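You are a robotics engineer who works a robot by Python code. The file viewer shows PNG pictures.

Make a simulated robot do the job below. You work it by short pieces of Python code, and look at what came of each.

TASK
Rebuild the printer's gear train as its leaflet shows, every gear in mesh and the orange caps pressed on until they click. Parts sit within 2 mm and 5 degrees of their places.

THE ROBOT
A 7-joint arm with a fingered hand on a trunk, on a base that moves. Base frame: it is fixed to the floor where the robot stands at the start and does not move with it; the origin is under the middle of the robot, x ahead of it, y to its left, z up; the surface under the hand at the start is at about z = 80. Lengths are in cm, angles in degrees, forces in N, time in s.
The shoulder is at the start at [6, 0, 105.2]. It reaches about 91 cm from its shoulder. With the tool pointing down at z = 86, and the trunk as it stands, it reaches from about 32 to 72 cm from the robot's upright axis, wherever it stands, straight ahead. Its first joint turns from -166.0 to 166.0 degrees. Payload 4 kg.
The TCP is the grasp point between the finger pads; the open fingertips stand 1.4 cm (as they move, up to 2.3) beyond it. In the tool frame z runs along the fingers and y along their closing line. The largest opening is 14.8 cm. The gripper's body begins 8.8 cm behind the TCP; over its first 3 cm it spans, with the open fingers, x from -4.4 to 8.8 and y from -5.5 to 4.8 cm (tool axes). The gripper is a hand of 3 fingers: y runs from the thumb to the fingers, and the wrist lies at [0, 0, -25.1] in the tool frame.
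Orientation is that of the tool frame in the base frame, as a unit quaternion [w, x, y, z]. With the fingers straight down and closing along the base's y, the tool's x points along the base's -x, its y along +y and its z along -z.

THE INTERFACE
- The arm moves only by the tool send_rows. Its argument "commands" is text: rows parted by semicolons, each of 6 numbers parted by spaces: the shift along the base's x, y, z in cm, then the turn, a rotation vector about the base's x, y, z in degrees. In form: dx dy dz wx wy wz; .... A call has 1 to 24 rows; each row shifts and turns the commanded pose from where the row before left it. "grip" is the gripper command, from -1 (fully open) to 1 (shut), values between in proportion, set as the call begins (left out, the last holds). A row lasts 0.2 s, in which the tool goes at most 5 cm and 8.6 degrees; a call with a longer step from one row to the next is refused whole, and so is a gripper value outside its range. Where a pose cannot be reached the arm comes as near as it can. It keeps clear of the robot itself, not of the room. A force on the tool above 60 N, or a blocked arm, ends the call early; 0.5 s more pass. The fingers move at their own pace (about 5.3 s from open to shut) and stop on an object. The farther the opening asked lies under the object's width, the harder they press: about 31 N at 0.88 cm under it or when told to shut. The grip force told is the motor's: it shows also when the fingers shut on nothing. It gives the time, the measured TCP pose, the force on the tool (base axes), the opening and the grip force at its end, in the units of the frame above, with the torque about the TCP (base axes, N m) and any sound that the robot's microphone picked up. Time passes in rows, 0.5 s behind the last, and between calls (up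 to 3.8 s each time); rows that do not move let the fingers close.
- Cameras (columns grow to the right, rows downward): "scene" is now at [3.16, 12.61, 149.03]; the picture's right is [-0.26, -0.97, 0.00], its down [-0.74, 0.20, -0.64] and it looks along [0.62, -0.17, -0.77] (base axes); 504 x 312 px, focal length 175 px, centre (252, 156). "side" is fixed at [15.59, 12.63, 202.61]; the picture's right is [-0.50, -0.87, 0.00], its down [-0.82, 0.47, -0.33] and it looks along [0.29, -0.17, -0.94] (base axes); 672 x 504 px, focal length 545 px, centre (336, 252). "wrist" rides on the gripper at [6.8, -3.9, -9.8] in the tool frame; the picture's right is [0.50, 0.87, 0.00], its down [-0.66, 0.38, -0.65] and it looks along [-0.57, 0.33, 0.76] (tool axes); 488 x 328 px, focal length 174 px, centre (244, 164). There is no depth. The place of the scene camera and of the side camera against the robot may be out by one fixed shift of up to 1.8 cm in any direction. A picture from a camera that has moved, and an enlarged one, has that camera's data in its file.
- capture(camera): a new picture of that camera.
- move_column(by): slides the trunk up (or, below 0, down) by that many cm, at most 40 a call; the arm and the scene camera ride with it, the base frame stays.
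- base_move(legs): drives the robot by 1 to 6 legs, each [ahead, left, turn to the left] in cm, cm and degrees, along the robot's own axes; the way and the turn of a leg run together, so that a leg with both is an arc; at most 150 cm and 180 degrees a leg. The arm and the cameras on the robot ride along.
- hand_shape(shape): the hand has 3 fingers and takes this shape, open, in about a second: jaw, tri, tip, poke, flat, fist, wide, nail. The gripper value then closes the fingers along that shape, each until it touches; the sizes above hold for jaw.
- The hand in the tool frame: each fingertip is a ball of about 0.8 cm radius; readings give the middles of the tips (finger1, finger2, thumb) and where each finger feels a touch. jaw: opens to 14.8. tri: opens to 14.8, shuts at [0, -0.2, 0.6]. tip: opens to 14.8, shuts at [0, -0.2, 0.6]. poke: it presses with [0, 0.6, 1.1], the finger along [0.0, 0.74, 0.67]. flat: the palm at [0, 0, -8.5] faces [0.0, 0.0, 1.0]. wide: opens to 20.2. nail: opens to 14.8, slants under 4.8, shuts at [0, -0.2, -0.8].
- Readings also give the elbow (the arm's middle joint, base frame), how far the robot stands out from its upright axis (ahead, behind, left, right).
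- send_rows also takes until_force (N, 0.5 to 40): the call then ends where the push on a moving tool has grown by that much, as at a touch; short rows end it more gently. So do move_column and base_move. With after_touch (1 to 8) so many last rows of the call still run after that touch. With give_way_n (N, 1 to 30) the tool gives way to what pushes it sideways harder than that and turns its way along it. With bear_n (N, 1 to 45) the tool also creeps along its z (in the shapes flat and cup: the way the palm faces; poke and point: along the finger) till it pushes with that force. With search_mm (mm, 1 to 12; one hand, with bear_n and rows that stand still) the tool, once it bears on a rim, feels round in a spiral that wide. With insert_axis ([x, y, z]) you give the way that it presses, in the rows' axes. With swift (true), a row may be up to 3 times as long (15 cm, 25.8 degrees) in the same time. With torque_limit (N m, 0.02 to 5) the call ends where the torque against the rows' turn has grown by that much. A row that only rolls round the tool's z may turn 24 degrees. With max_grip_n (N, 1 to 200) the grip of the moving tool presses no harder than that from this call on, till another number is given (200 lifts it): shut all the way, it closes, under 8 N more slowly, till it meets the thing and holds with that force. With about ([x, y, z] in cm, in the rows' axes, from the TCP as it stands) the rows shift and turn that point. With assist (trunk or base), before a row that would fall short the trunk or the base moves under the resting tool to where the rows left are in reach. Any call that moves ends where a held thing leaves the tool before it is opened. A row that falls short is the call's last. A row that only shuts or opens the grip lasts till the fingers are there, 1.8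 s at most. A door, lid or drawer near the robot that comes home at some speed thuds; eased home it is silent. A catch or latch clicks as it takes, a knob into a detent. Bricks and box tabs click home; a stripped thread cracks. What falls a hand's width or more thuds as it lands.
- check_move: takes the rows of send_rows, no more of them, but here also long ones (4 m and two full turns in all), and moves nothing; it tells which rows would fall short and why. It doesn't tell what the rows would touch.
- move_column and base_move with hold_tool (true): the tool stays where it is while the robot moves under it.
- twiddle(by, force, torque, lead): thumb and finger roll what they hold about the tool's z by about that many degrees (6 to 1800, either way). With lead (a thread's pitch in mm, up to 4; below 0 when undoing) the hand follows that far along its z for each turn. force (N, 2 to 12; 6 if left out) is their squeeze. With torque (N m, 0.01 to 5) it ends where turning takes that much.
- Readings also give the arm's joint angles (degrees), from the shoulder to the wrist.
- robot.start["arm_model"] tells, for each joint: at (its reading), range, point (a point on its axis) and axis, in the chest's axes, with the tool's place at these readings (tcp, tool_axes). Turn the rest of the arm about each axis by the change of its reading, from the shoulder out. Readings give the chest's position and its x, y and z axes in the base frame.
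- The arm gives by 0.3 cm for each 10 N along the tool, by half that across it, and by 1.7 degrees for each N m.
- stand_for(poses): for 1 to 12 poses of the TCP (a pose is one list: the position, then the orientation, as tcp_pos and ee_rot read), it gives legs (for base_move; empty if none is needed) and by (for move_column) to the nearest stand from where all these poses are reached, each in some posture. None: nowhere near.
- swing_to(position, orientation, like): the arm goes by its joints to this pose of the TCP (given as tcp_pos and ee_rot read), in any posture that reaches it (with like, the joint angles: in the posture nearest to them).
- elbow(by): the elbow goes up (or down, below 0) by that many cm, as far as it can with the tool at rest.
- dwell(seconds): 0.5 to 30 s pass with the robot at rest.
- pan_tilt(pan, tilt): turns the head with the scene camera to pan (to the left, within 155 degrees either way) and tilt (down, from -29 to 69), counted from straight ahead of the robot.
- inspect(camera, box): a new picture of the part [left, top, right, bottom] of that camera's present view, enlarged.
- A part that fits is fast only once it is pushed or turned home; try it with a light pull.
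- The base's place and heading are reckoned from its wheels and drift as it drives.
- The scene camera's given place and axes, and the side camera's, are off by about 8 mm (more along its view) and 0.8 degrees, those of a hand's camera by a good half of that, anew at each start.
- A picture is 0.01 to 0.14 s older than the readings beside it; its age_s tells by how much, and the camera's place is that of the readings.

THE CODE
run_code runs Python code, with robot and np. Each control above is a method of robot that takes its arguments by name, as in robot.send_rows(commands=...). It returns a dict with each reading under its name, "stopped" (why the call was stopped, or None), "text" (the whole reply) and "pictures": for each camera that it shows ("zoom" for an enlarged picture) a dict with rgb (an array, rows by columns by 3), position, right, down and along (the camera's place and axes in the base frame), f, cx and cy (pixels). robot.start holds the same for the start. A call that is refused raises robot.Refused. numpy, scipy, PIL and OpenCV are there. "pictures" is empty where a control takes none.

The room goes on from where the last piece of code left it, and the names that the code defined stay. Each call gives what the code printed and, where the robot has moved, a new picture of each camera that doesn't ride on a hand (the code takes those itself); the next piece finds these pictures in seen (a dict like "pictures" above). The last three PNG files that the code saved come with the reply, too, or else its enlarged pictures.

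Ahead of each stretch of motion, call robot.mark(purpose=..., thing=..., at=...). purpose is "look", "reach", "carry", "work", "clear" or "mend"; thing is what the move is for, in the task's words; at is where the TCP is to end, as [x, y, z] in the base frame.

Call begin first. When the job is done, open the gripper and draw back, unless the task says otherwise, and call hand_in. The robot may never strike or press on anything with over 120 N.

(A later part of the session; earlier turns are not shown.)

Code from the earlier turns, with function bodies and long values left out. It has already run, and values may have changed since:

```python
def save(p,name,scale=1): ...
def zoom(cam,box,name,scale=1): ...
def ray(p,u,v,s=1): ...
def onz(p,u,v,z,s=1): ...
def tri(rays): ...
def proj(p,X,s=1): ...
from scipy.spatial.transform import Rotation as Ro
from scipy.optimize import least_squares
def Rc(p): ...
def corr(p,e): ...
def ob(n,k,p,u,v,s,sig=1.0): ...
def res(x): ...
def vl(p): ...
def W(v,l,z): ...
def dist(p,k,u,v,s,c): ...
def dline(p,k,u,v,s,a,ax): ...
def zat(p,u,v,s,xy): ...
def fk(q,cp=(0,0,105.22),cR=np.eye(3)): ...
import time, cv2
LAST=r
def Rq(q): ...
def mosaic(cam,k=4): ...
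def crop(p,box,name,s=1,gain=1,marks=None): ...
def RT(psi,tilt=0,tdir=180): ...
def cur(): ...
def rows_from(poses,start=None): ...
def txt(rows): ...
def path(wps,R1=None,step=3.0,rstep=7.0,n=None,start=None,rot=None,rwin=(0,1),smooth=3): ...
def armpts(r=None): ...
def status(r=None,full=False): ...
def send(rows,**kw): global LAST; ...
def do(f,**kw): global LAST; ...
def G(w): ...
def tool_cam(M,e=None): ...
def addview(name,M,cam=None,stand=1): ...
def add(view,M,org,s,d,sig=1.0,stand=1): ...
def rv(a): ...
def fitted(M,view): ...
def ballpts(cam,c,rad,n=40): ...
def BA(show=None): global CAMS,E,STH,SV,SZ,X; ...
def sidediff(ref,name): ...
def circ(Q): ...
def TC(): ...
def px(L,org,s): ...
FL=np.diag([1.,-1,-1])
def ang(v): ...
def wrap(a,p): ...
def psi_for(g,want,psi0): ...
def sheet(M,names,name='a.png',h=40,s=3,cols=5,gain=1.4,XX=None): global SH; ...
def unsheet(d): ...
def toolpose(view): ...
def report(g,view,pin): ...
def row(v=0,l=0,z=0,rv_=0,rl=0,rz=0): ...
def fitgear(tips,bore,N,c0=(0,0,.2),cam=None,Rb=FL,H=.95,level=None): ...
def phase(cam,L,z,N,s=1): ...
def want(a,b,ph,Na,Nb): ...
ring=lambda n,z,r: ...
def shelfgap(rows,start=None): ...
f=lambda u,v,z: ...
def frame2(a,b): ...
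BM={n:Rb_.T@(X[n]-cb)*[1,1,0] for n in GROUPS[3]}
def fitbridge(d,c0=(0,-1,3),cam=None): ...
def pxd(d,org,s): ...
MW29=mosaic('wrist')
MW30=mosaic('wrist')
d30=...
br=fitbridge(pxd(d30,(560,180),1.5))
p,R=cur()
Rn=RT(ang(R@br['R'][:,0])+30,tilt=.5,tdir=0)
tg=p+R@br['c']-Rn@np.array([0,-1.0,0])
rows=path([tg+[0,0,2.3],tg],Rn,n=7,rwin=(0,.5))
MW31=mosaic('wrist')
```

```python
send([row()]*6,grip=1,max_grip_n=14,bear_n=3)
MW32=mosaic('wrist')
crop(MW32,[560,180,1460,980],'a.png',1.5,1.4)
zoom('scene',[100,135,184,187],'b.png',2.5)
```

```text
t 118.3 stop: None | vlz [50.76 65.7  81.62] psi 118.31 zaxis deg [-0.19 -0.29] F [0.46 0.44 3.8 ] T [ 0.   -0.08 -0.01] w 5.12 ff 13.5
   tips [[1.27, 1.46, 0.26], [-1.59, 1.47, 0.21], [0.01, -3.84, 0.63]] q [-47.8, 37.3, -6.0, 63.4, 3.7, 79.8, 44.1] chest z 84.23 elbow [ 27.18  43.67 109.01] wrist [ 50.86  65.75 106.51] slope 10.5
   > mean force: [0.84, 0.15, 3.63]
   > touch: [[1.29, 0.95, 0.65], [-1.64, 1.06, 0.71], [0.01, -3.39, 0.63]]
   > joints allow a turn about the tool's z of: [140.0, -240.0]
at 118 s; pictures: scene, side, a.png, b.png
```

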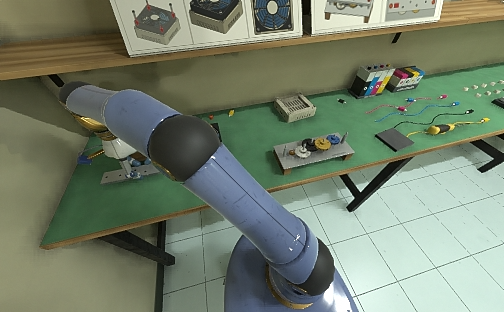

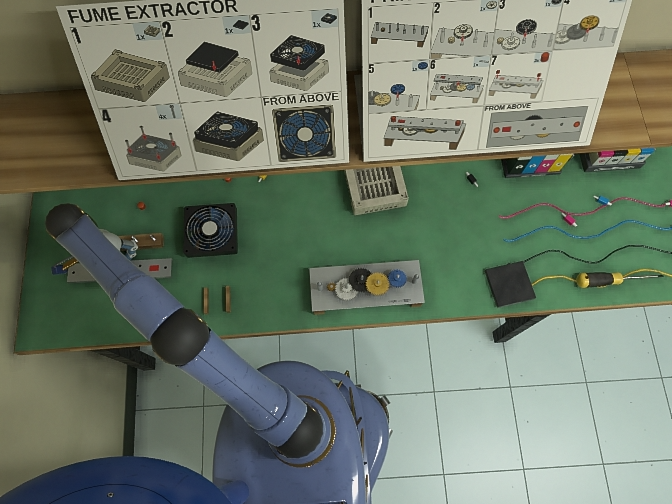

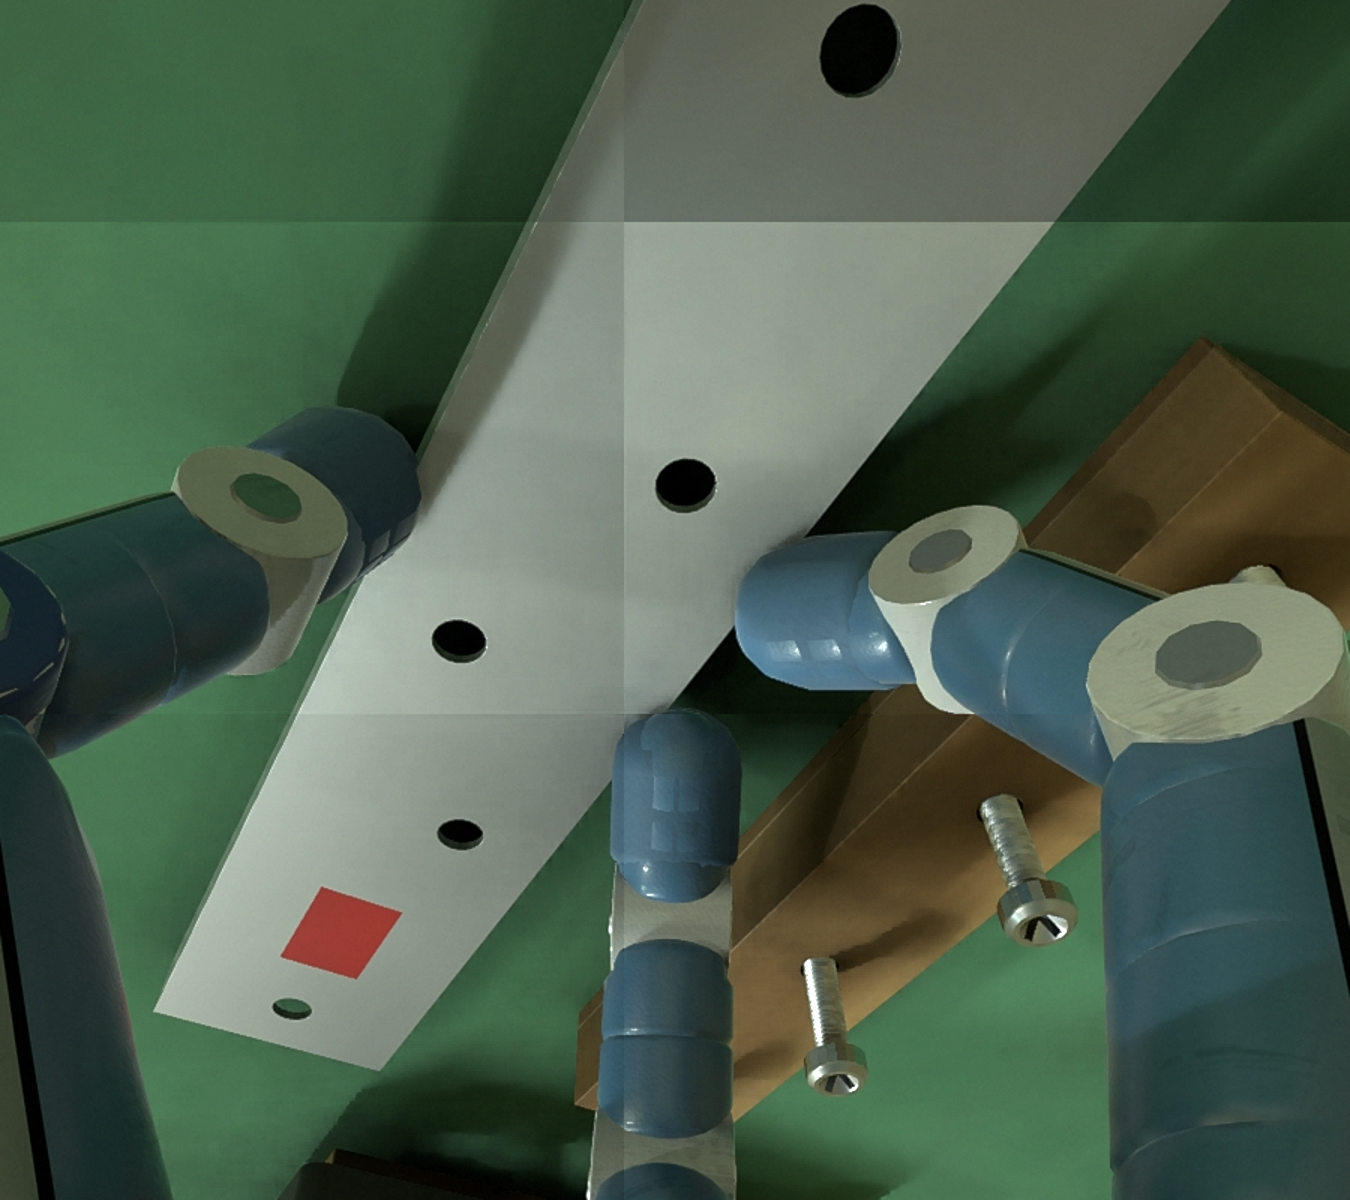

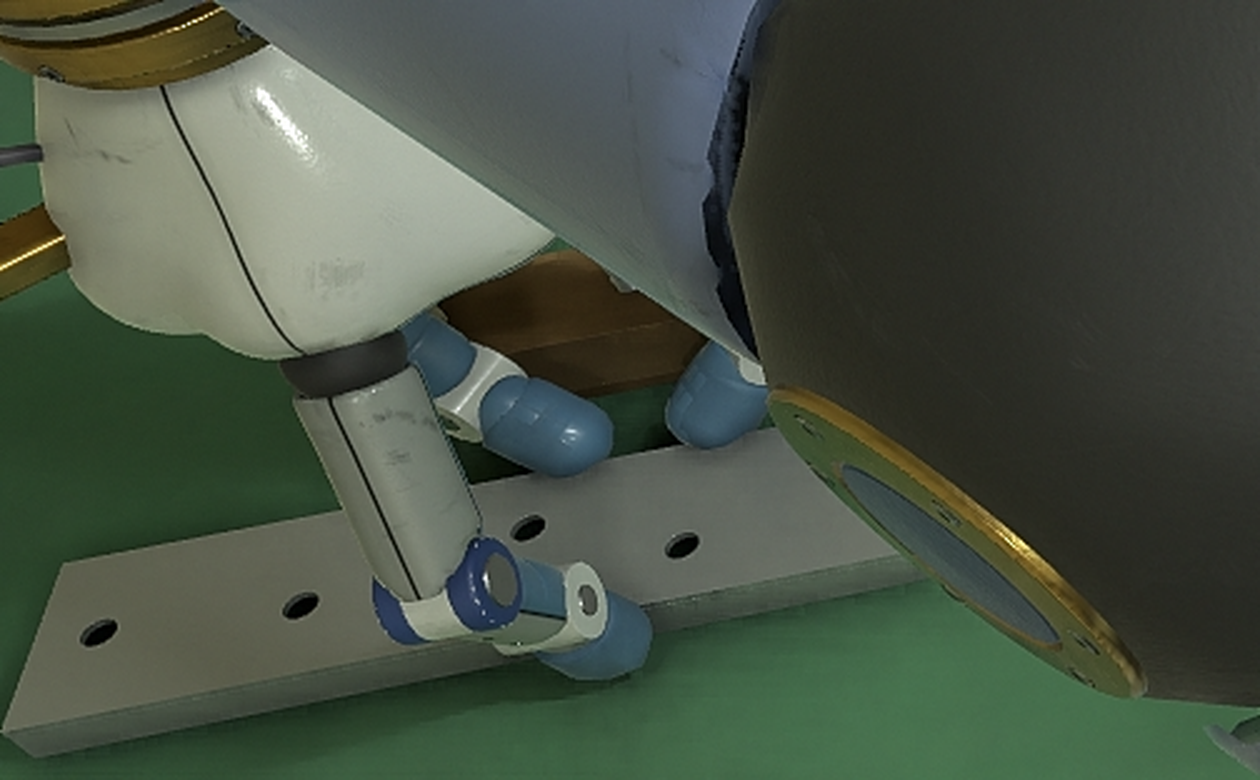

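```python
p,R=cur(); ab=[float(a) for a in R@np.array([0,-3.84,1.4])]
send([row(z=.1),row(rl=.5),row(rl=.5),row()],grip=G(7.0))
send([row(z=-.07)]*7,until_force=3)
send([row(z=-.05),row(z=-.05),row(),row(),row()],grip=G(5.4),max_grip_n=8)
```

```text
t 119.6 stop: None | vlz [50.58 65.85 81.5 ] psi 118.45 zaxis deg [-1.62  0.24] F [ 0.1   0.49 -0.4 ] T [-0.01 -0.    0.04] w 7.34 ff 0.0
   tips [[3.67, 2.16, 0.52], [-3.58, 2.15, 0.48], [0.02, -4.62, 0.64]] q [-47.0, 37.9, -5.5, 62.4, 4.6, 81.0, 43.6] chest z 84.22 elbow [ 27.48  43.79 108.83] wrist [ 51.39  65.63 106.45] slope 10.2
   > touch: [-, [-3.43, 2.6, 1.51], -]
   > joints allow a turn about the tool's z of: [140.0, -240.0]
t 121.0 stop: stopped in row 5: the force on the tool changed by as much as was asked; the commanded pose now lies on the row's line, as far along as the tool got | vlz [50.62 65.75 81.66] psi 118.55 zaxis deg [-1.53  0.17] F [-0.04  0.09  2.4 ] T [ 0.01 -0.05  0.04] w 6.96 ff 0.0
   tips [[3.7, 2.22, 0.62], [-3.76, 2.06, 0.58], [0.06, -4.25, 0.6]] q [-47.0, 37.8, -5.5, 62.4, 4.6, 80.9, 43.5] chest z 84.23 elbow [ 27.5   43.7  109.13] wrist [ 51.36  65.58 106.57] slope 10.0
   > touch: [[3.54, 2.6, 1.43], [-3.54, 2.59, 1.48], -]
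   > joints allow a turn about the tool's z of: [140.0, -240.0]
   > stopped in row 5: the force on the tool changed by as much as was asked; the commanded pose now lies on the row's line, as far along as the tool got
t 122.7 stop: None | vlz [50.64 65.72 81.52] psi 118.45 zaxis deg [-1.69  0.14] F [0.76 0.03 0.6 ] T [-0.02 -0.03 -0.01] w 5.62 ff 6.7
   tips [[2.71, 1.69, 0.55], [-2.72, 1.68, 0.46], [-0.02, -3.75, 0.58]] q [-46.9, 38.0, -5.5, 62.3, 4.6, 80.9, 43.5] chest z 84.23 elbow [ 27.33  43.65 108.45] wrist [ 51.51  65.58 106.42] slope 10.1
   > mean force: [0.77, -0.1, 0.7]
   > touch: [[2.76, 1.18, 0.42], [-2.69, 1.1, 0.59], [-0.02, -3.23, 0.54]]
   > joints allow a turn about the tool's z of: [140.0, -240.0]
at 123 s; pictures: scene, side
```

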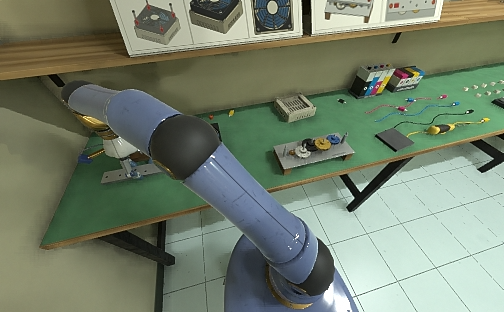

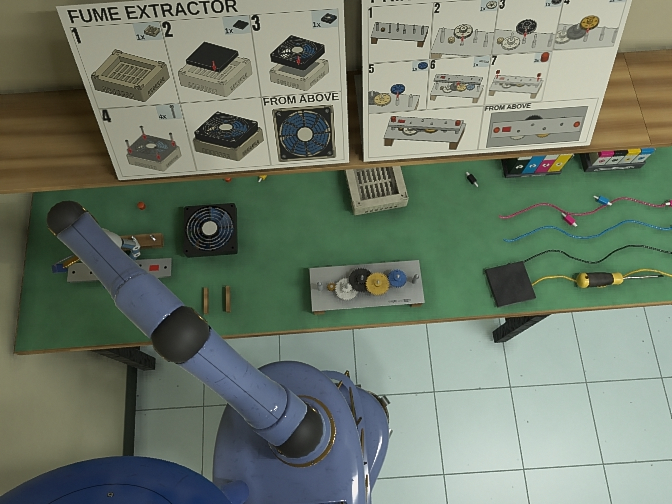

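```python
send([row(z=-.1,rl=.3),row(z=-.06,rl=.3),row(rl=.3),row(),row()],grip=1,max_grip_n=9.5,about=ab)
MW33=mosaic('wrist')
crop(MW33,[560,180,1460,980],'a.png',1.5,1.4)
zoom('scene',[100,135,184,187],'b.png',2.5)
```

```text
t 123.8 stop: None | vlz [50.66 65.69 81.59] psi 118.55 zaxis deg [-2.    0.07] F [1.93 0.14 4.8 ] T [ 0.05 -0.06 -0.01] w 5.55 ff 9.5
   tips [[2.59, 1.6, 0.41], [-2.62, 1.67, 0.49], [-0.02, -3.75, 0.58]] q [-46.7, 38.4, -5.4, 61.6, 4.8, 81.6, 43.4] chest z 84.23 elbow [ 27.52  43.59 108.4 ] wrist [ 51.69  65.62 106.43] slope 9.8
   > mean force: [1.52, 0.15, 4.91]
   > touch: [[2.64, 1.28, 0.73], [-2.58, 1.14, 0.58], [-0.01, -3.32, 0.58]]
   > joints allow a turn about the tool's z of: [140.0, -240.0]
at 124 s; pictures: scene, side, a.png, b.png
```

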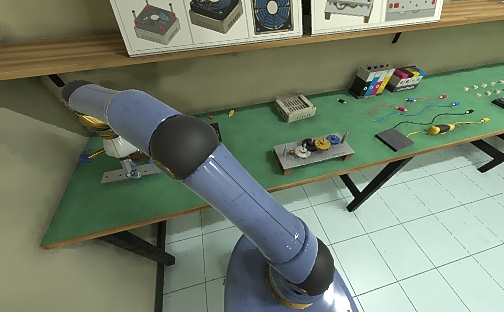

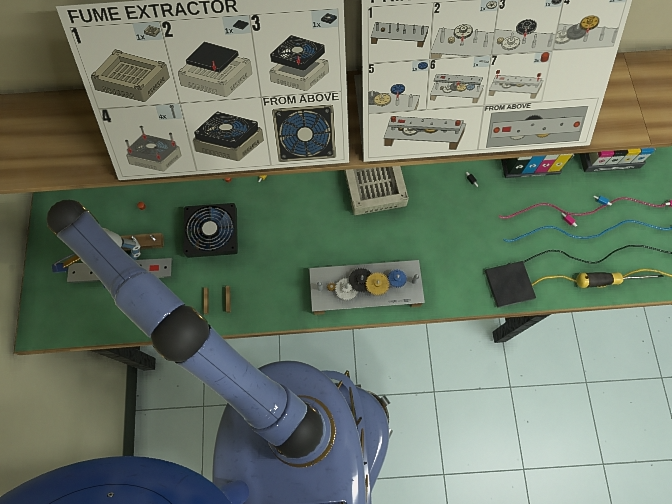

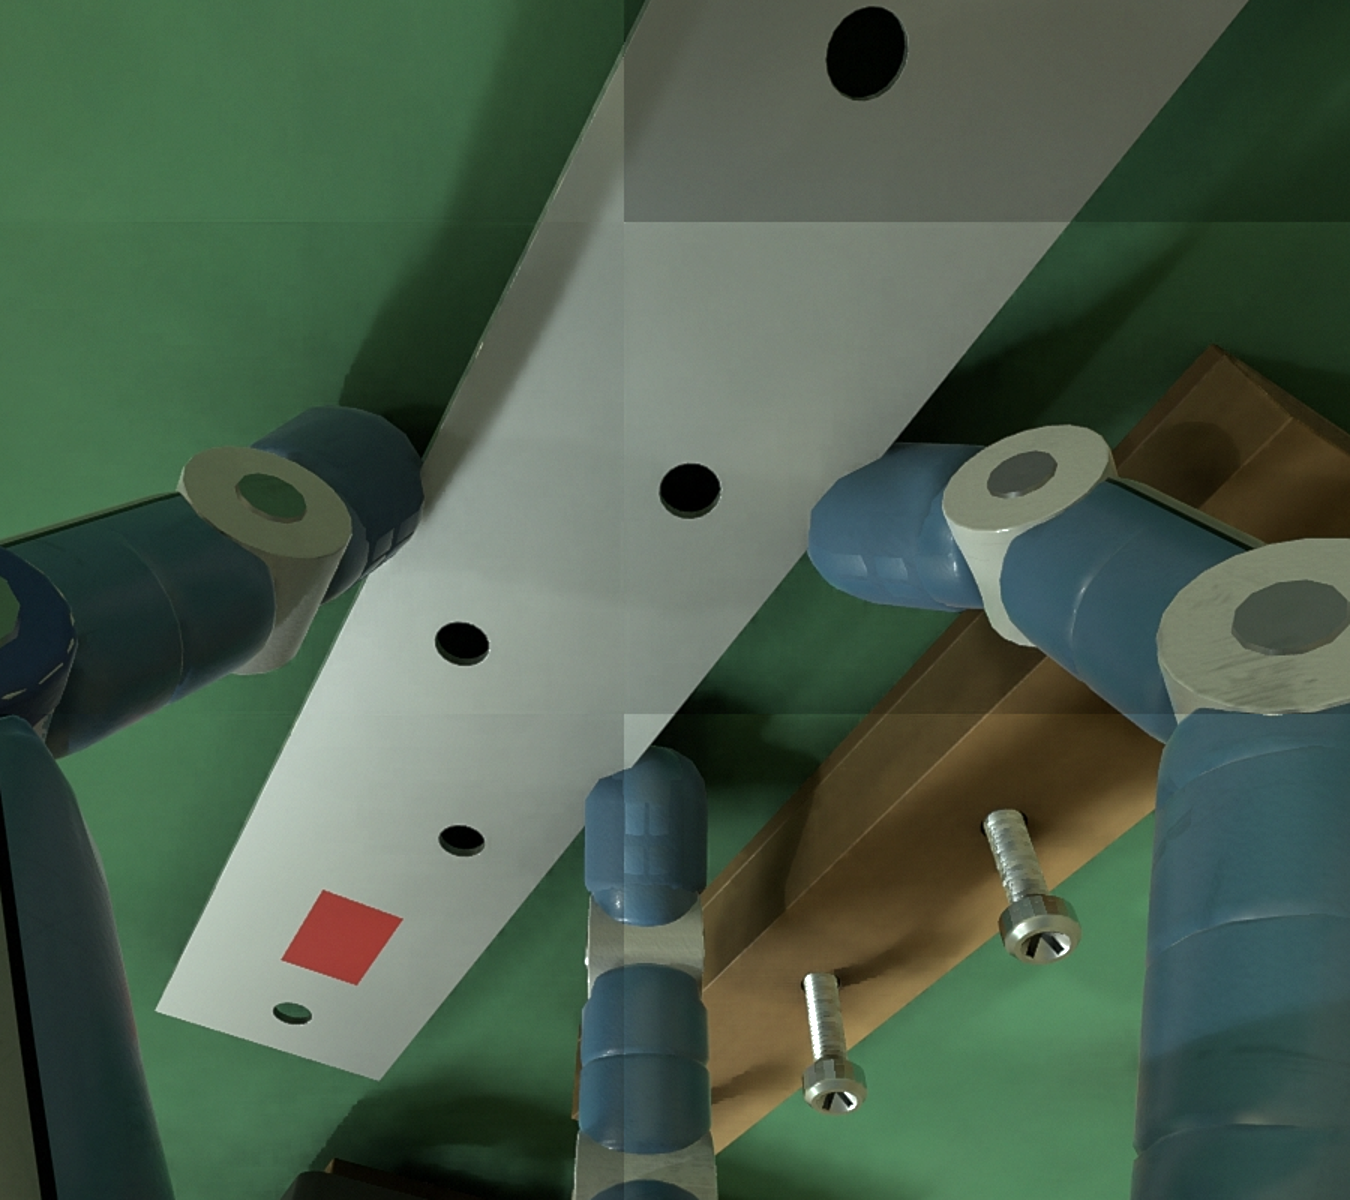

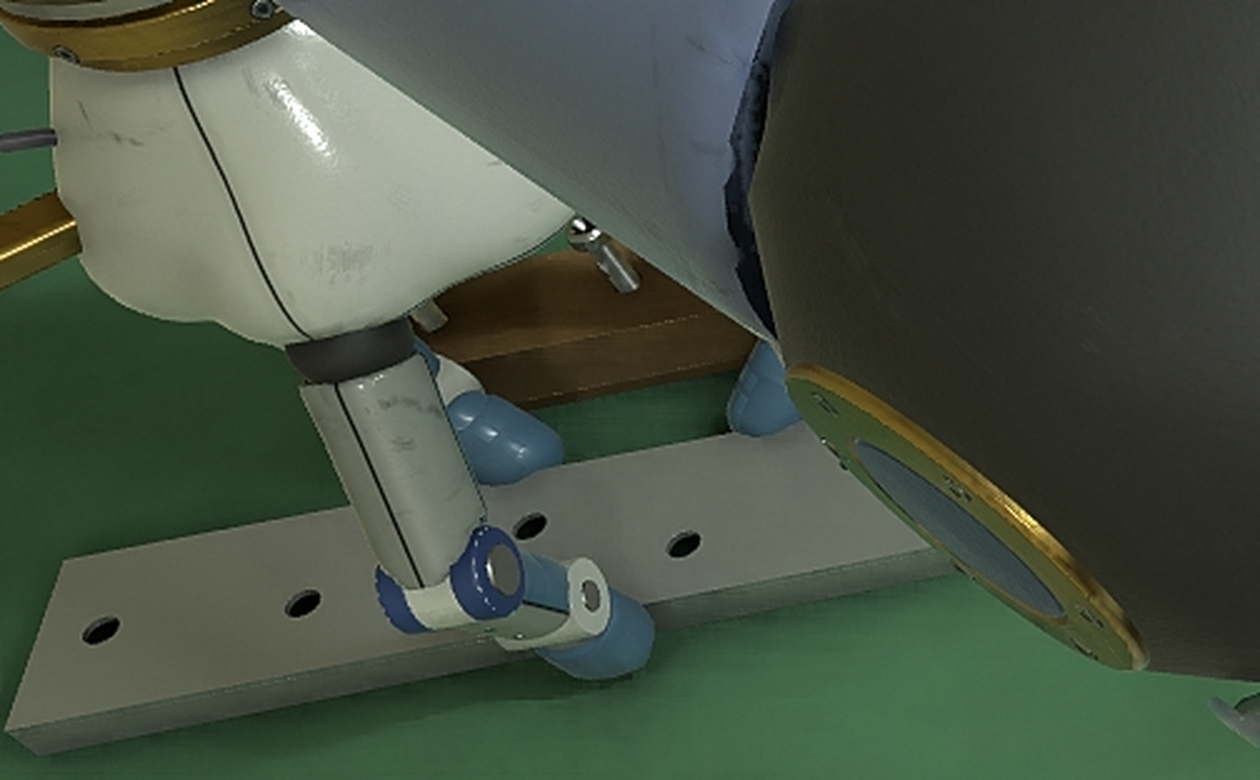

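```python
send([row(rl=.25),row(rl=.25),row(rl=.2),row(),row()],grip=1,max_grip_n=12.5,about=ab)
MW34=mosaic('wrist')
crop(MW34,[560,180,1460,980],'a.png',1.5,1.4)
```

```text
t 124.9 stop: None | vlz [50.69 65.71 81.57] psi 118.44 zaxis deg [-2.55  0.29] F [3.14 0.38 7.4 ] T [ 0.02 -0.19 -0.02] w 5.55 ff 12.5
   tips [[2.63, 1.56, 0.52], [-2.56, 1.59, 0.36], [-0.02, -3.75, 0.58]] q [-46.4, 38.9, -5.2, 60.9, 5.2, 82.2, 43.2] chest z 84.23 elbow [ 27.76  43.78 108.28] wrist [ 51.95  65.64 106.34] slope 9.6
   > mean force: [2.19, -0.45, 6.77]
   > touch: [[2.46, 1.26, 0.72], [-2.51, 1.31, 0.65], [0.02, -3.25, 0.54]]
   > joints allow a turn about the tool's z of: [140.0, -240.0]
at 125 s; pictures: scene, side, a.png
```

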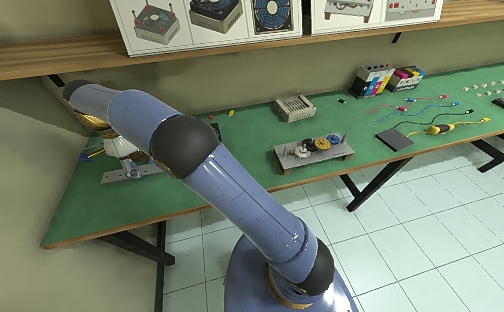

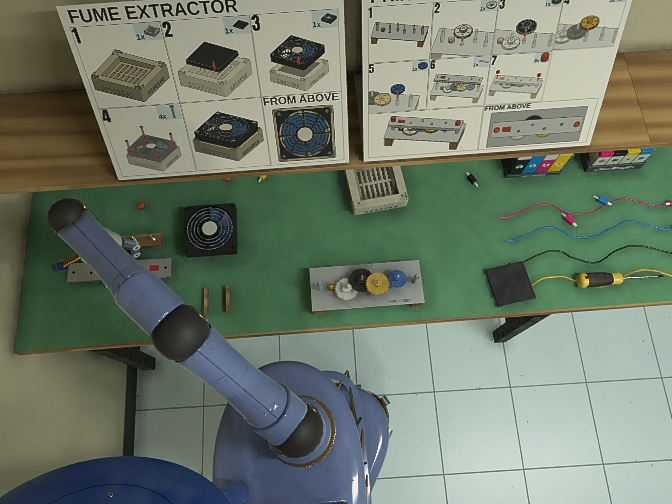

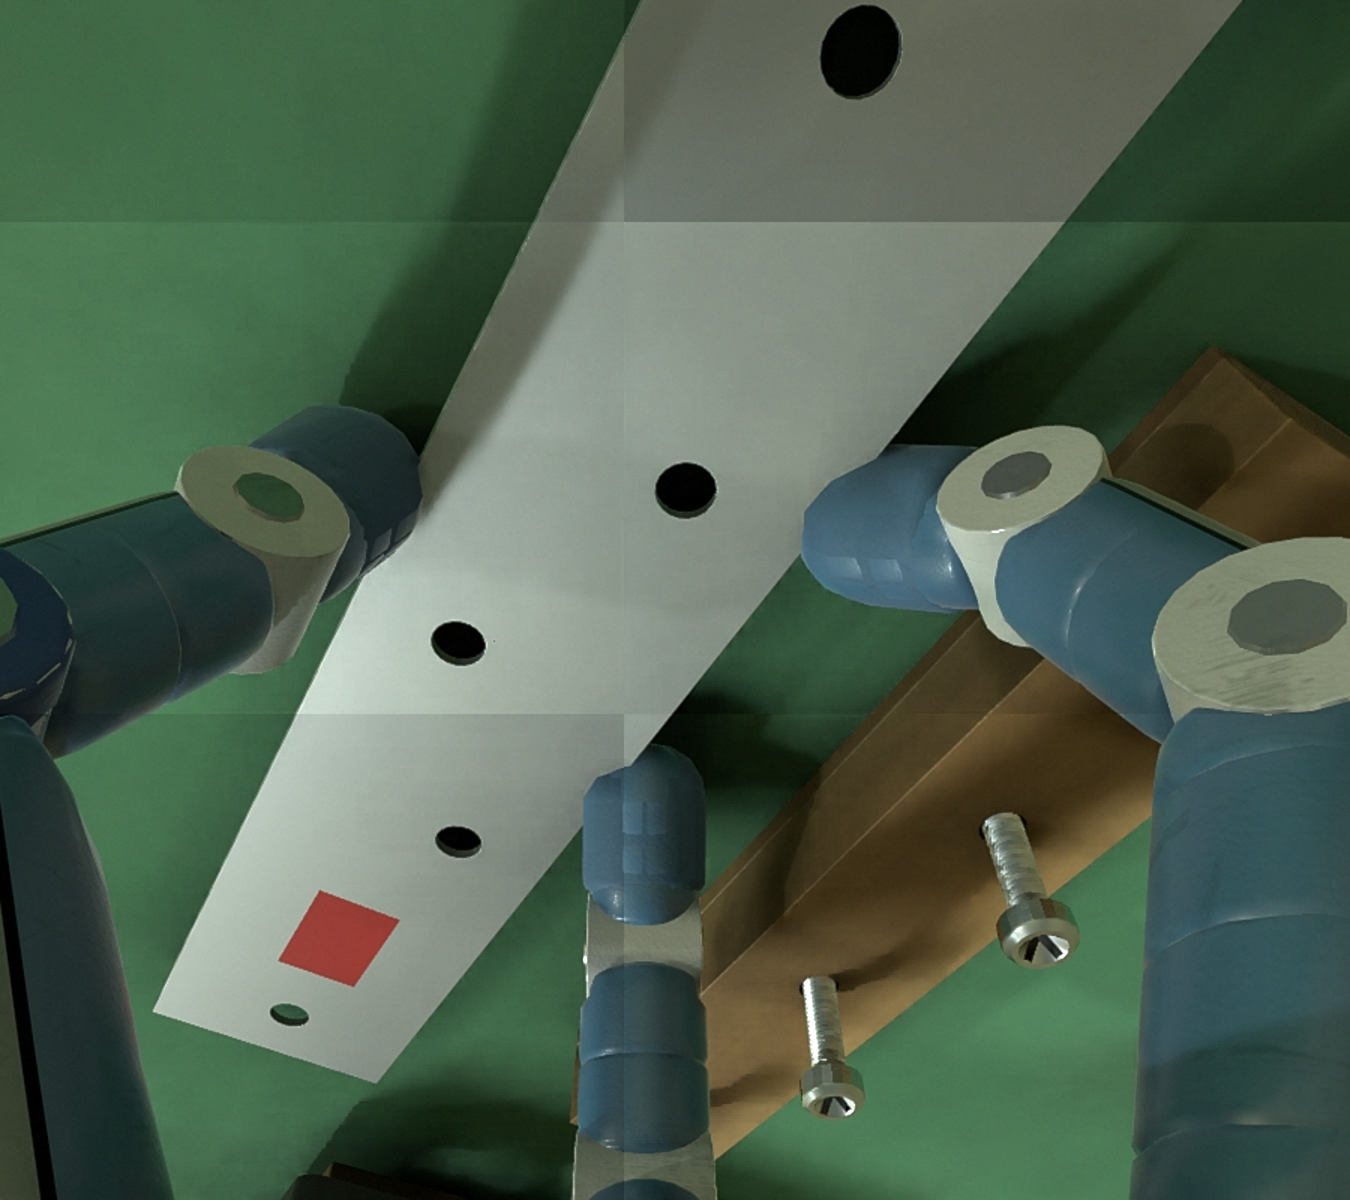

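```python
def autobridge(M,br0):
    cam=TC(); g_=M['rgb'].astype(float); d={}
    for k in ['hB','hY','hK','hW','hL']:
        c=br0['c']+br0['R']@BM[k]; u,v=proj(cam,c); rad=.35*cam['f']/((c-cam['position'])@cam['along']); h=int(rad*1.3+22)
        x0,y0=max(0,int(u-h)),max(0,int(v-h)); t=g_[y0:int(v+h),x0:int(u+h)]; 
        if t.size==0: continue
        m=(t[...,0]<.62*np.percentile(t[...,0],70)).astype(np.uint8); n,lab,st,ce=cv2.connectedComponentsWithStats(m)
        c_=[i for i in range(1,n) if .3*np.pi*rad**2<st[i,4]<1.5*np.pi*rad**2 and st[i,0]>0 and st[i,1]>0 and st[i,0]+st[i,2]<t.shape[1] and st[i,1]+st[i,3]<t.shape[0]]
        if c_: i=min(c_,key=lambda i:np.hypot(ce[i][0]+x0-u,ce[i][1]+y0-v)); d[k]=ce[i]+[x0+.5,y0+.5]
    return d
d34=dict(hB=(862,52),hY=(686,490),hK=(458,643),hW=(458,842),hL=(289,1015),b3=(153,1011),b2=(377,1084),l0=(320,890),l1=(400,920),l2=(354,987),l3=(278,960))
br=fitbridge(pxd(d34,(560,180),1.5))
for y in (2.2,-2.2): print(br['c']+br['R']@[0,y,0])
send([row(z=.1),row(z=.15),row(z=.15),row(z=.2),row(z=.2),row(),row(),row()],max_grip_n=10)
MW35=mosaic('wrist')
crop(MW35,[560,180,1460,980],'a.png',1.5,1.4)
zoom('scene',[100,135,184,187],'b.png',2.5)
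```

```text
bridge in tool [-0.04 -1.1   0.38] rot [-2.93  0.14 -0.08] rms 0.31 sd [0.01 0.01 0.02 0.29 0.1  0.04]
[-0.04 -3.29  0.49]
[-0.03  1.1   0.27]
t 126.6 stop: None | vlz [50.75 65.66 82.25] psi 118.43 zaxis deg [-3.18  0.16] F [-0.98  0.42  2.3 ] T [ 0.05  0.04 -0.01] w 4.48 ff 9.9
   tips [[1.8, 1.51, 0.31], [-1.83, 1.47, 0.27], [0.02, -3.23, 0.68]] q [-46.1, 39.1, -5.1, 59.3, 5.4, 84.0, 43.1] chest z 84.23 elbow [ 28.05  43.78 108.26] wrist [ 52.17  65.61 107.04] slope 8.3
   > mean force: [-0.79, -0.01, 2.43]
   > touch: [[1.8, 1.02, 1.24], [-1.71, 0.95, 1.25], [-0.1, -3.29, 1.38]]
   > joints allow a turn about the tool's z of: [140.0, -230.0]
at 127 s; pictures: scene, side, a.png, b.png
```

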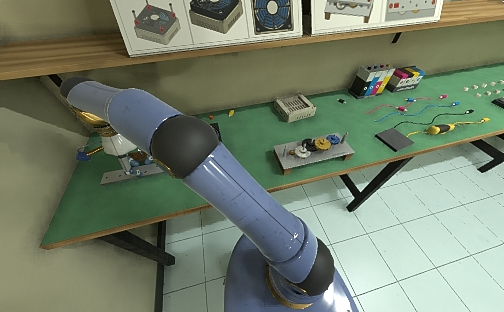

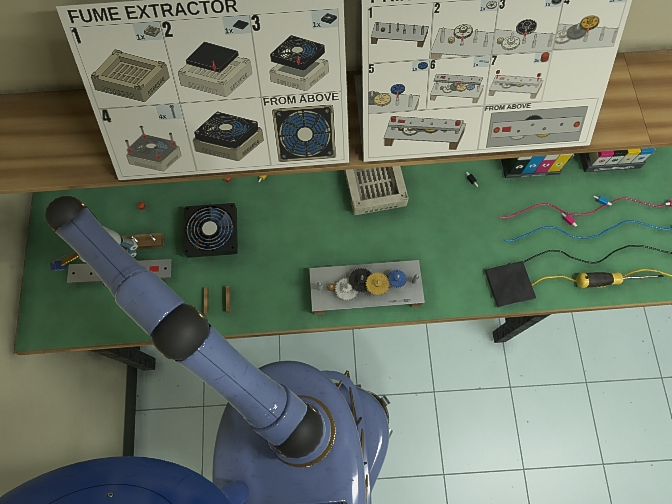

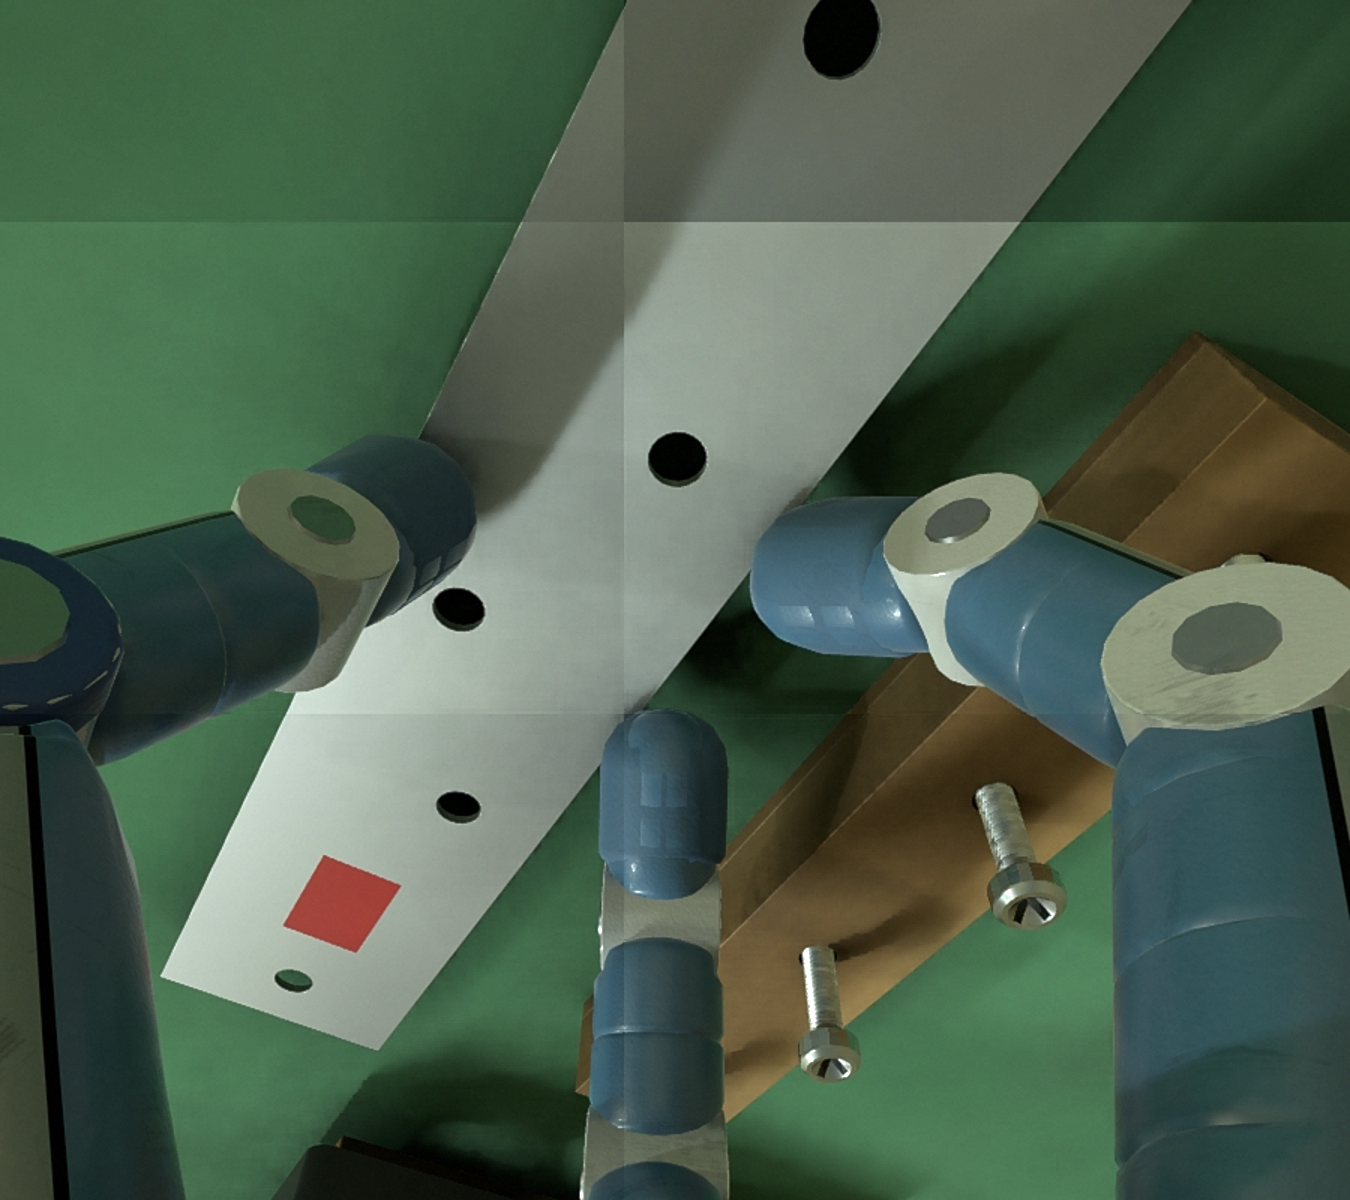

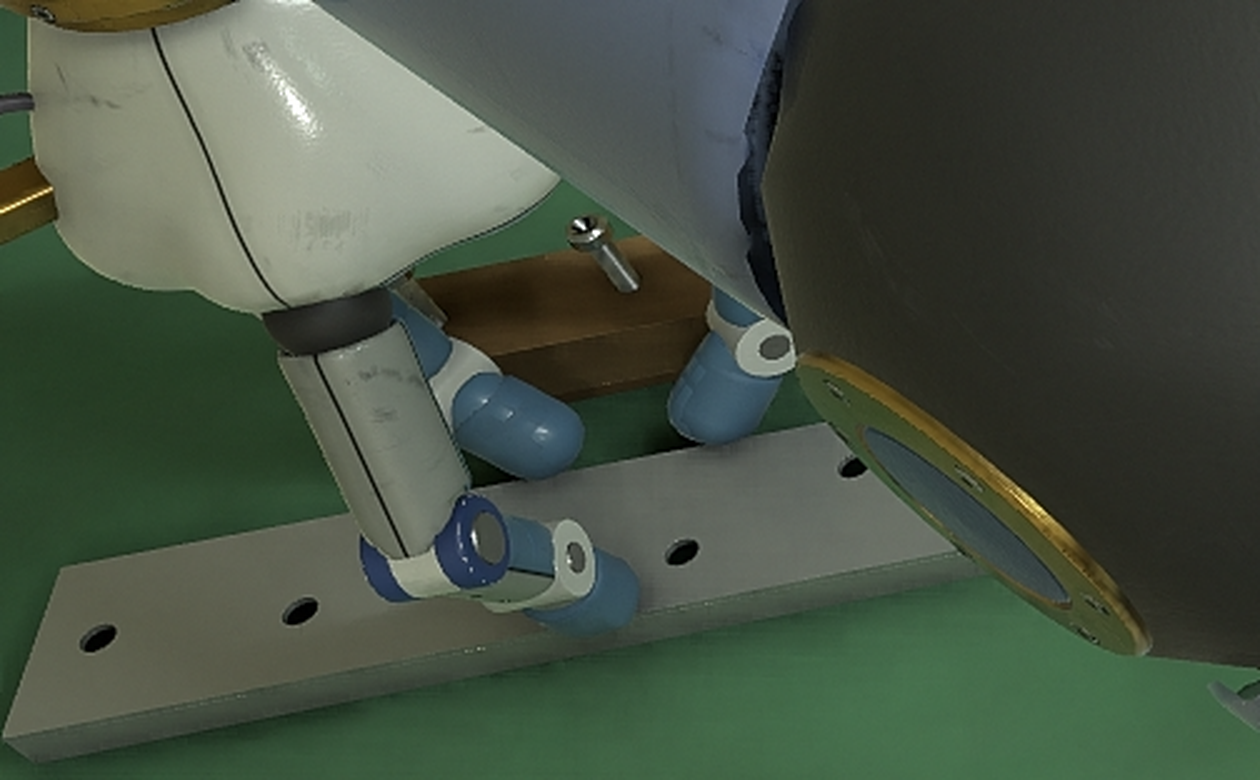

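```python
d35=dict(hB=(842,36),hY=(678,459),hK=(459,609),hW=(458,807),hL=(293,981),b3=(160,976),b2=(378,1051),l0=(323,855),l1=(402,886),l2=(357,953),l3=(283,925))
br=fitbridge(pxd(d35,(560,180),1.5))
p,R=cur(); bc=p+R@br['c']; ba=ang(R@br['R'][:,0]); print(vl(bc),ba,np.degrees(vl(R@br['R'][:,2])))
U=np.array([.866,.5,0]); bx=W(np.cos(np.radians(ba)),np.sin(np.radians(ba)),0)
Rn=RT(ba+60,tilt=14,tdir=ba+180)
pin=bc+.6*bx; pin[2]=80.9
tg=pin-Rn@(-1.65*U+[0,0,.6]); print(vl(tg))
for r_ in (3.85,3.3,2.9): print([vl(tg+Rn@np.array(t)) for t in [(.866*r_,.5*r_,.6),(-.866*r_,.5*r_,.6),(0,-r_,.6)]])
robot.mark(purpose='mend',thing='bridge plate',at=[float(a) for a in tg])
st=(p+[0,0,.9],R)
rows=np.vstack([row(z=.9),path([tg+[0,0,1.5]],Rn,n=6,start=st)]); print(shelfgap(rows))
send(rows,grip=G(6.2))
MW36=mosaic('wrist')
crop(MW36,[300,100,1700,1000],'a.png',1,1.4)
zoom('scene',[100,135,184,187],'b.png',2.5)
```

```text
bridge in tool [-0.05 -1.17  1.09] rot [-3.33  0.1   0.04] rms 0.41 sd [0.01 0.01 0.02 0.31 0.11 0.04]
[49.52 65.64 81.22] 88.42335140084079 [-0.16 -0.17 57.3 ]
[49.57 67.69 81.88]
[array([49.68, 71.57, 82.23]), array([52.86, 65.88, 80.83]), array([46.19, 66.06, 80.83])]
[array([49.67, 71.04, 82.1 ]), array([52.39, 66.16, 80.9 ]), array([46.68, 66.32, 80.9 ])]
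[array([49.66, 70.65, 82.  ]), array([52.05, 66.36, 80.95]), array([47.03, 66.5 , 80.95])]
[0.81 1.17 1.74 2.35 2.87 3.23 3.41]
t 128.4 stop: None | vlz [49.53 67.77 83.11] psi 149.10 zaxis deg [ 0.89 13.71] F [-0.09 -0.27 -0.8 ] T [ 0.02 -0.01 -0.01] w 6.1 ff 0.2
   tips [[3.43, 2.06, 0.53], [-3.38, 1.96, 0.61], [0.04, -3.92, 0.62]] q [-40.2, 28.9, 3.7, 75.7, 8.4, 65.3, 12.0] chest z 84.23 elbow [ 25.8   39.42 112.08] wrist [ 49.14  61.73 107.36] slope 14.5
   > joints allow a turn about the tool's z of: [180.0, -220.0]
at 128 s; pictures: scene, side, a.png, b.png
```

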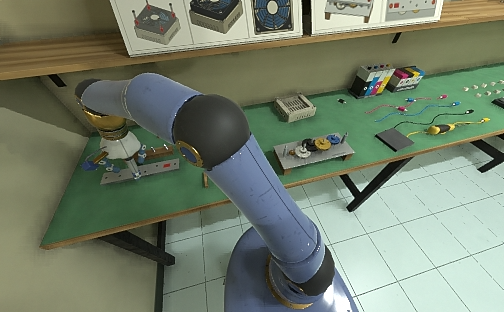

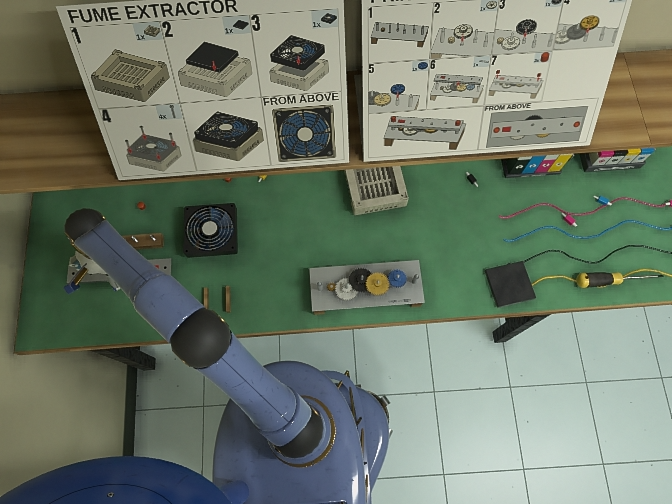

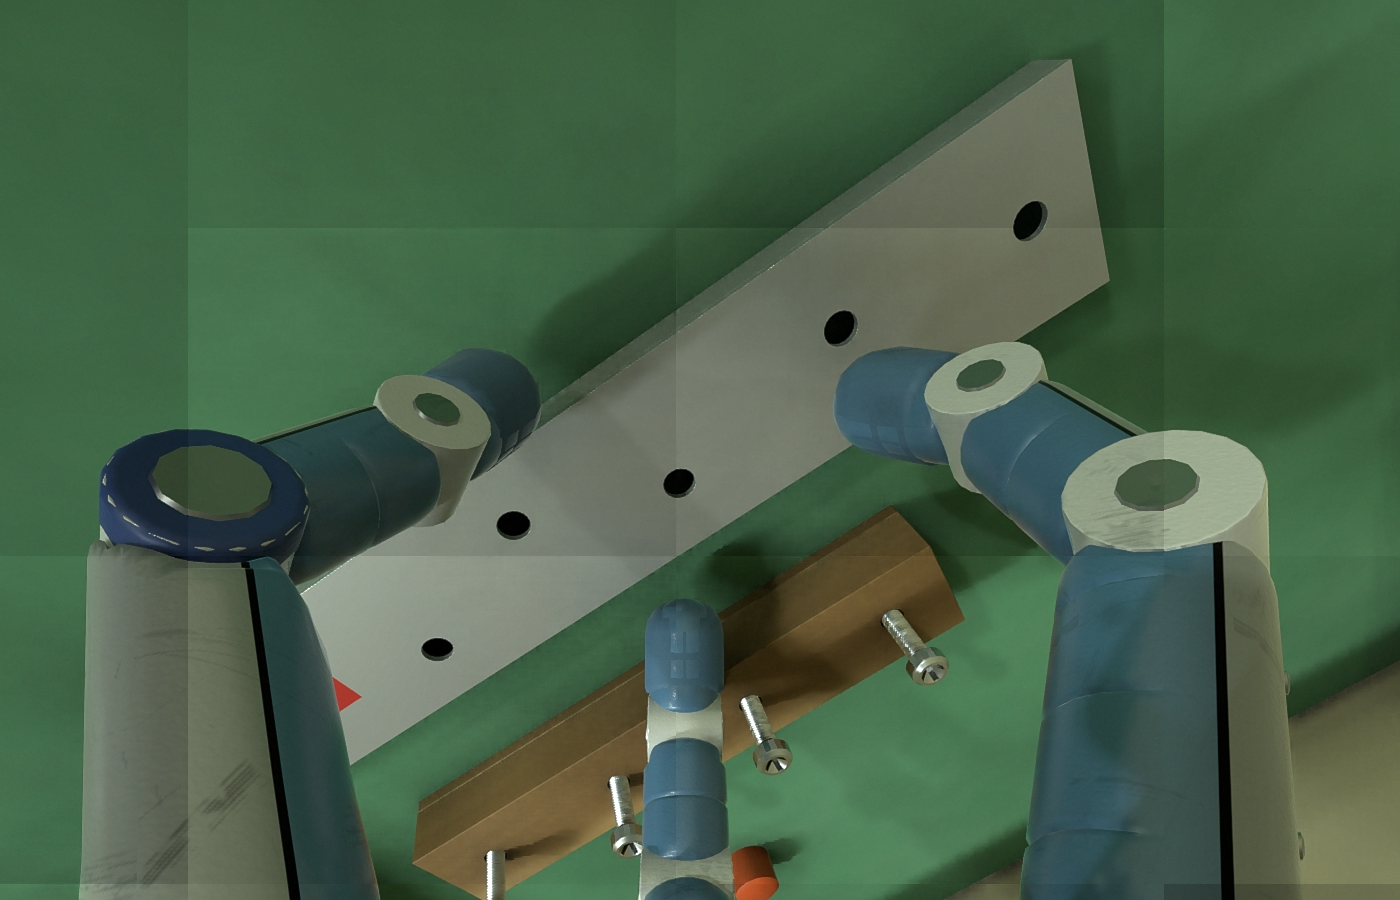

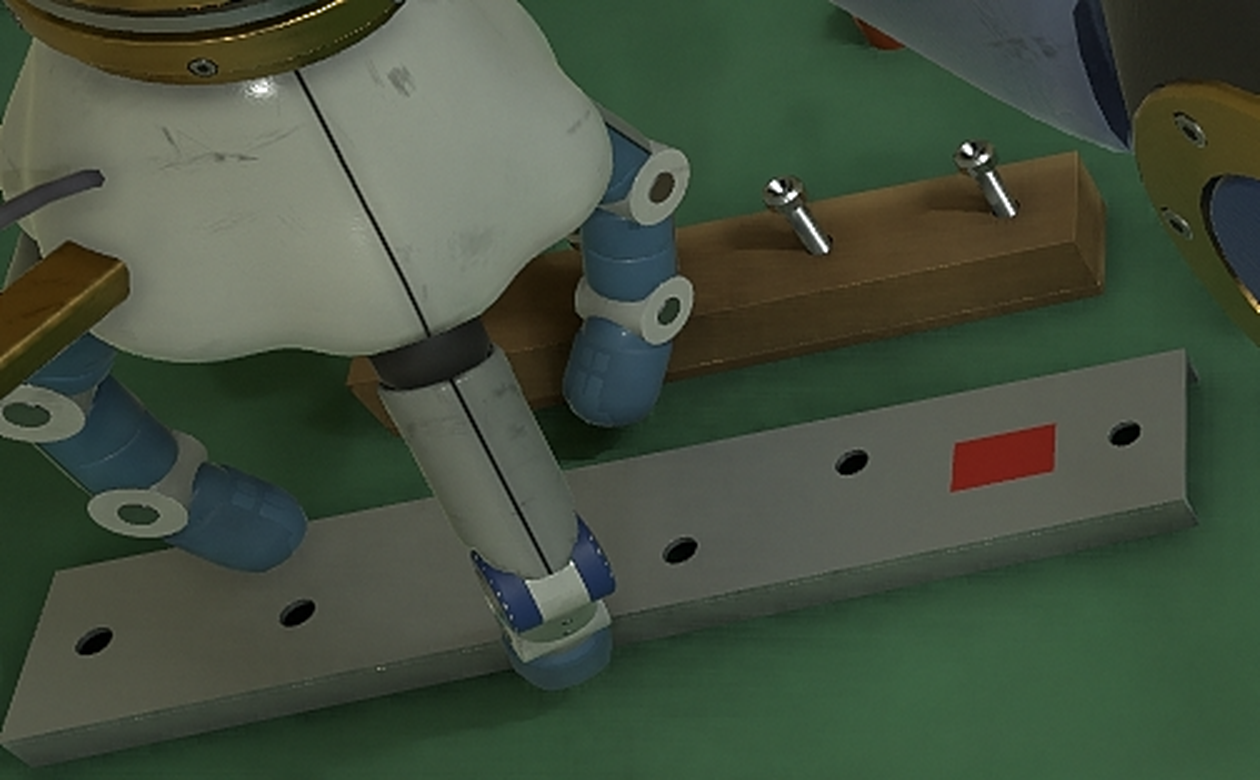

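```python
def fitbridge(d,c0=(0,-1,3),cam=None,r0=(0,0,30)):
    cam=cam or TC(); Pm=np.array([BM[k] for k in d]); uv=np.array(list(d.values()))
    f=lambda x:(proj(cam,x[:3]+Pm@(rv(x[3:])@FL).T)-uv).ravel()
    s=least_squares(f,np.r_[c0,r0]); x=s.x; print('bridge in tool',x[:3],'rot',x[3:],'rms %.2f'%np.sqrt(np.mean(s.fun**2)),'sd',np.sqrt(np.diag(np.linalg.inv(s.jac.T@s.jac)))*.6)
    o_=dict(c=x[:3],R=rv(x[3:])@FL); print(' tips in bridge frame',(np.array(LAST['fingertips'])-o_['c'])@o_['R']); return o_
br=fitbridge(pxd(dict(hR=(1031,220),hB=(841,328),hY=(679,483),hK=(514,525),hW=(437,649),b4=(1072,59),b1=(1110,281),l1=(362,697)),(300,100),1))
p,R=cur(); T_=(np.array([(-.866*3.9,.5*3.9,.6),(0,-3.9,.6)])-br['c'])@br['R']; print(T_)
Rn=RT(ang(R@br['R'][:,0])+60,tilt=15.3,tdir=ba+180); dr=np.degrees(Ro.from_matrix(Rn@R.T).as_rotvec()); m=T_.mean(0)
sh=R@br['R']@np.array([.45-m[0],-m[1],0]); print(vl(dr),vl(sh),m)
ab=[float(a) for a in R@(-1.95*U+[0,0,.6])]
h=m[2]+.1
rows=[np.r_[sh+[0,0,-.4],dr],row(z=-(h-.85)),row(z=-.25),row(z=-.15)]+[row(z=-.08)]*7
send(rows,until_force=3,about=ab)
```

```text
bridge in tool [-2.1  -1.22  1.45] rot [  5.03 -12.99  29.33] rms 0.60 sd [0.01 0.01 0.01 0.28 0.12 0.06]
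 tips in bridge frame [[ 6.03 -0.09  2.42]
 [ 0.23 -3.38  1.01]
 [ 0.34  3.42  0.84]]
[[ 0.23 -3.37  1.02]
 [ 0.31  3.39  0.86]]
[1.44 0.32 0.68] [0.01 0.18 0.  ] [0.27 0.01 0.94]
t 130.5 stop: stopped in row 8: the force on the tool changed by as much as was asked; the commanded pose now lies on the row's line, as far along as the tool got | vlz [49.49 68.01 82.16] psi 149.60 zaxis deg [ 0.16 14.88] F [-1.26 -0.38  1.9 ] T [-0.03 -0.08 -0.06] w 6.09 ff 0.2
   tips [[3.43, 2.06, 0.53], [-3.38, 1.96, 0.61], [0.04, -3.92, 0.62]] q [-39.3, 29.4, 4.3, 77.1, 9.8, 63.4, 10.7] chest z 84.22 elbow [ 26.52  39.15 111.92] wrist [ 49.47  61.43 106.14] slope 16.4
   > touch: [-, [-5.14, 3.24, -0.63], -]
   > joints allow a turn about the tool's z of: [180.0, -220.0]
   > stopped in row 8: the force on the tool changed by as much as was asked; the commanded pose now lies on the row's line, as far along as the tool got
at 130 s; pictures: scene, side
```

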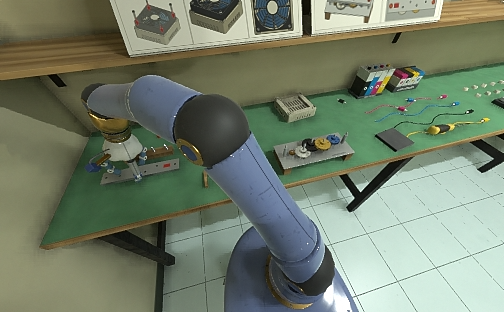

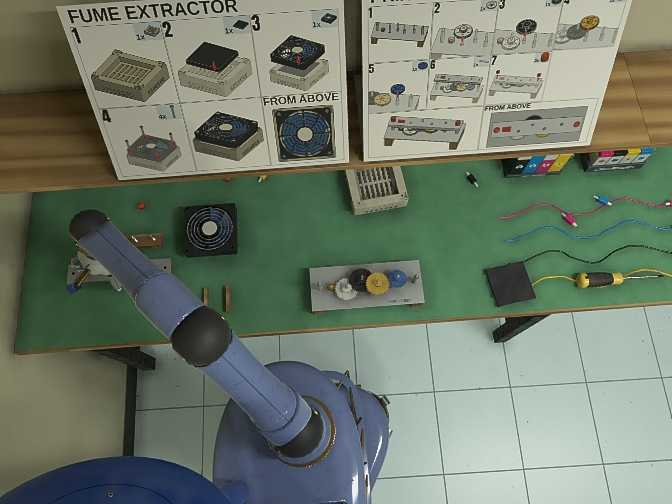

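```python
send([row(-.1),row(-.05)]+[row(z=-.08)]*7,grip=G(5.5),until_force=3)
MW37=mosaic('wrist')
crop(MW37,[300,100,1700,1000],'a.png',1,1.4)
```

```text
t 131.7 stop: stopped in row 3: the force on the tool changed by as much as was asked; the commanded pose now lies on the row's line, as far along as the tool got | vlz [49.56 67.93 82.12] psi 149.76 zaxis deg [ 0.14 14.88] F [-0.86 -0.3  -0.2 ] T [-0.   -0.02 -0.01] w 5.54 ff 0.1
   tips [[3.08, 1.82, 0.57], [-3.22, 1.69, 0.55], [0.03, -3.61, 0.52]] q [-39.2, 29.2, 4.4, 77.3, 9.8, 63.4, 10.5] chest z 84.22 elbow [ 26.05  39.21 111.84] wrist [ 49.41  61.36 106.2 ] slope 16.4
   > joints allow a turn about the tool's z of: [180.0, -220.0]
   > stopped in row 3: the force on the tool changed by as much as was asked; the commanded pose now lies on the row's line, as far along as the tool got
at 132 s; pictures: scene, side, a.png
```

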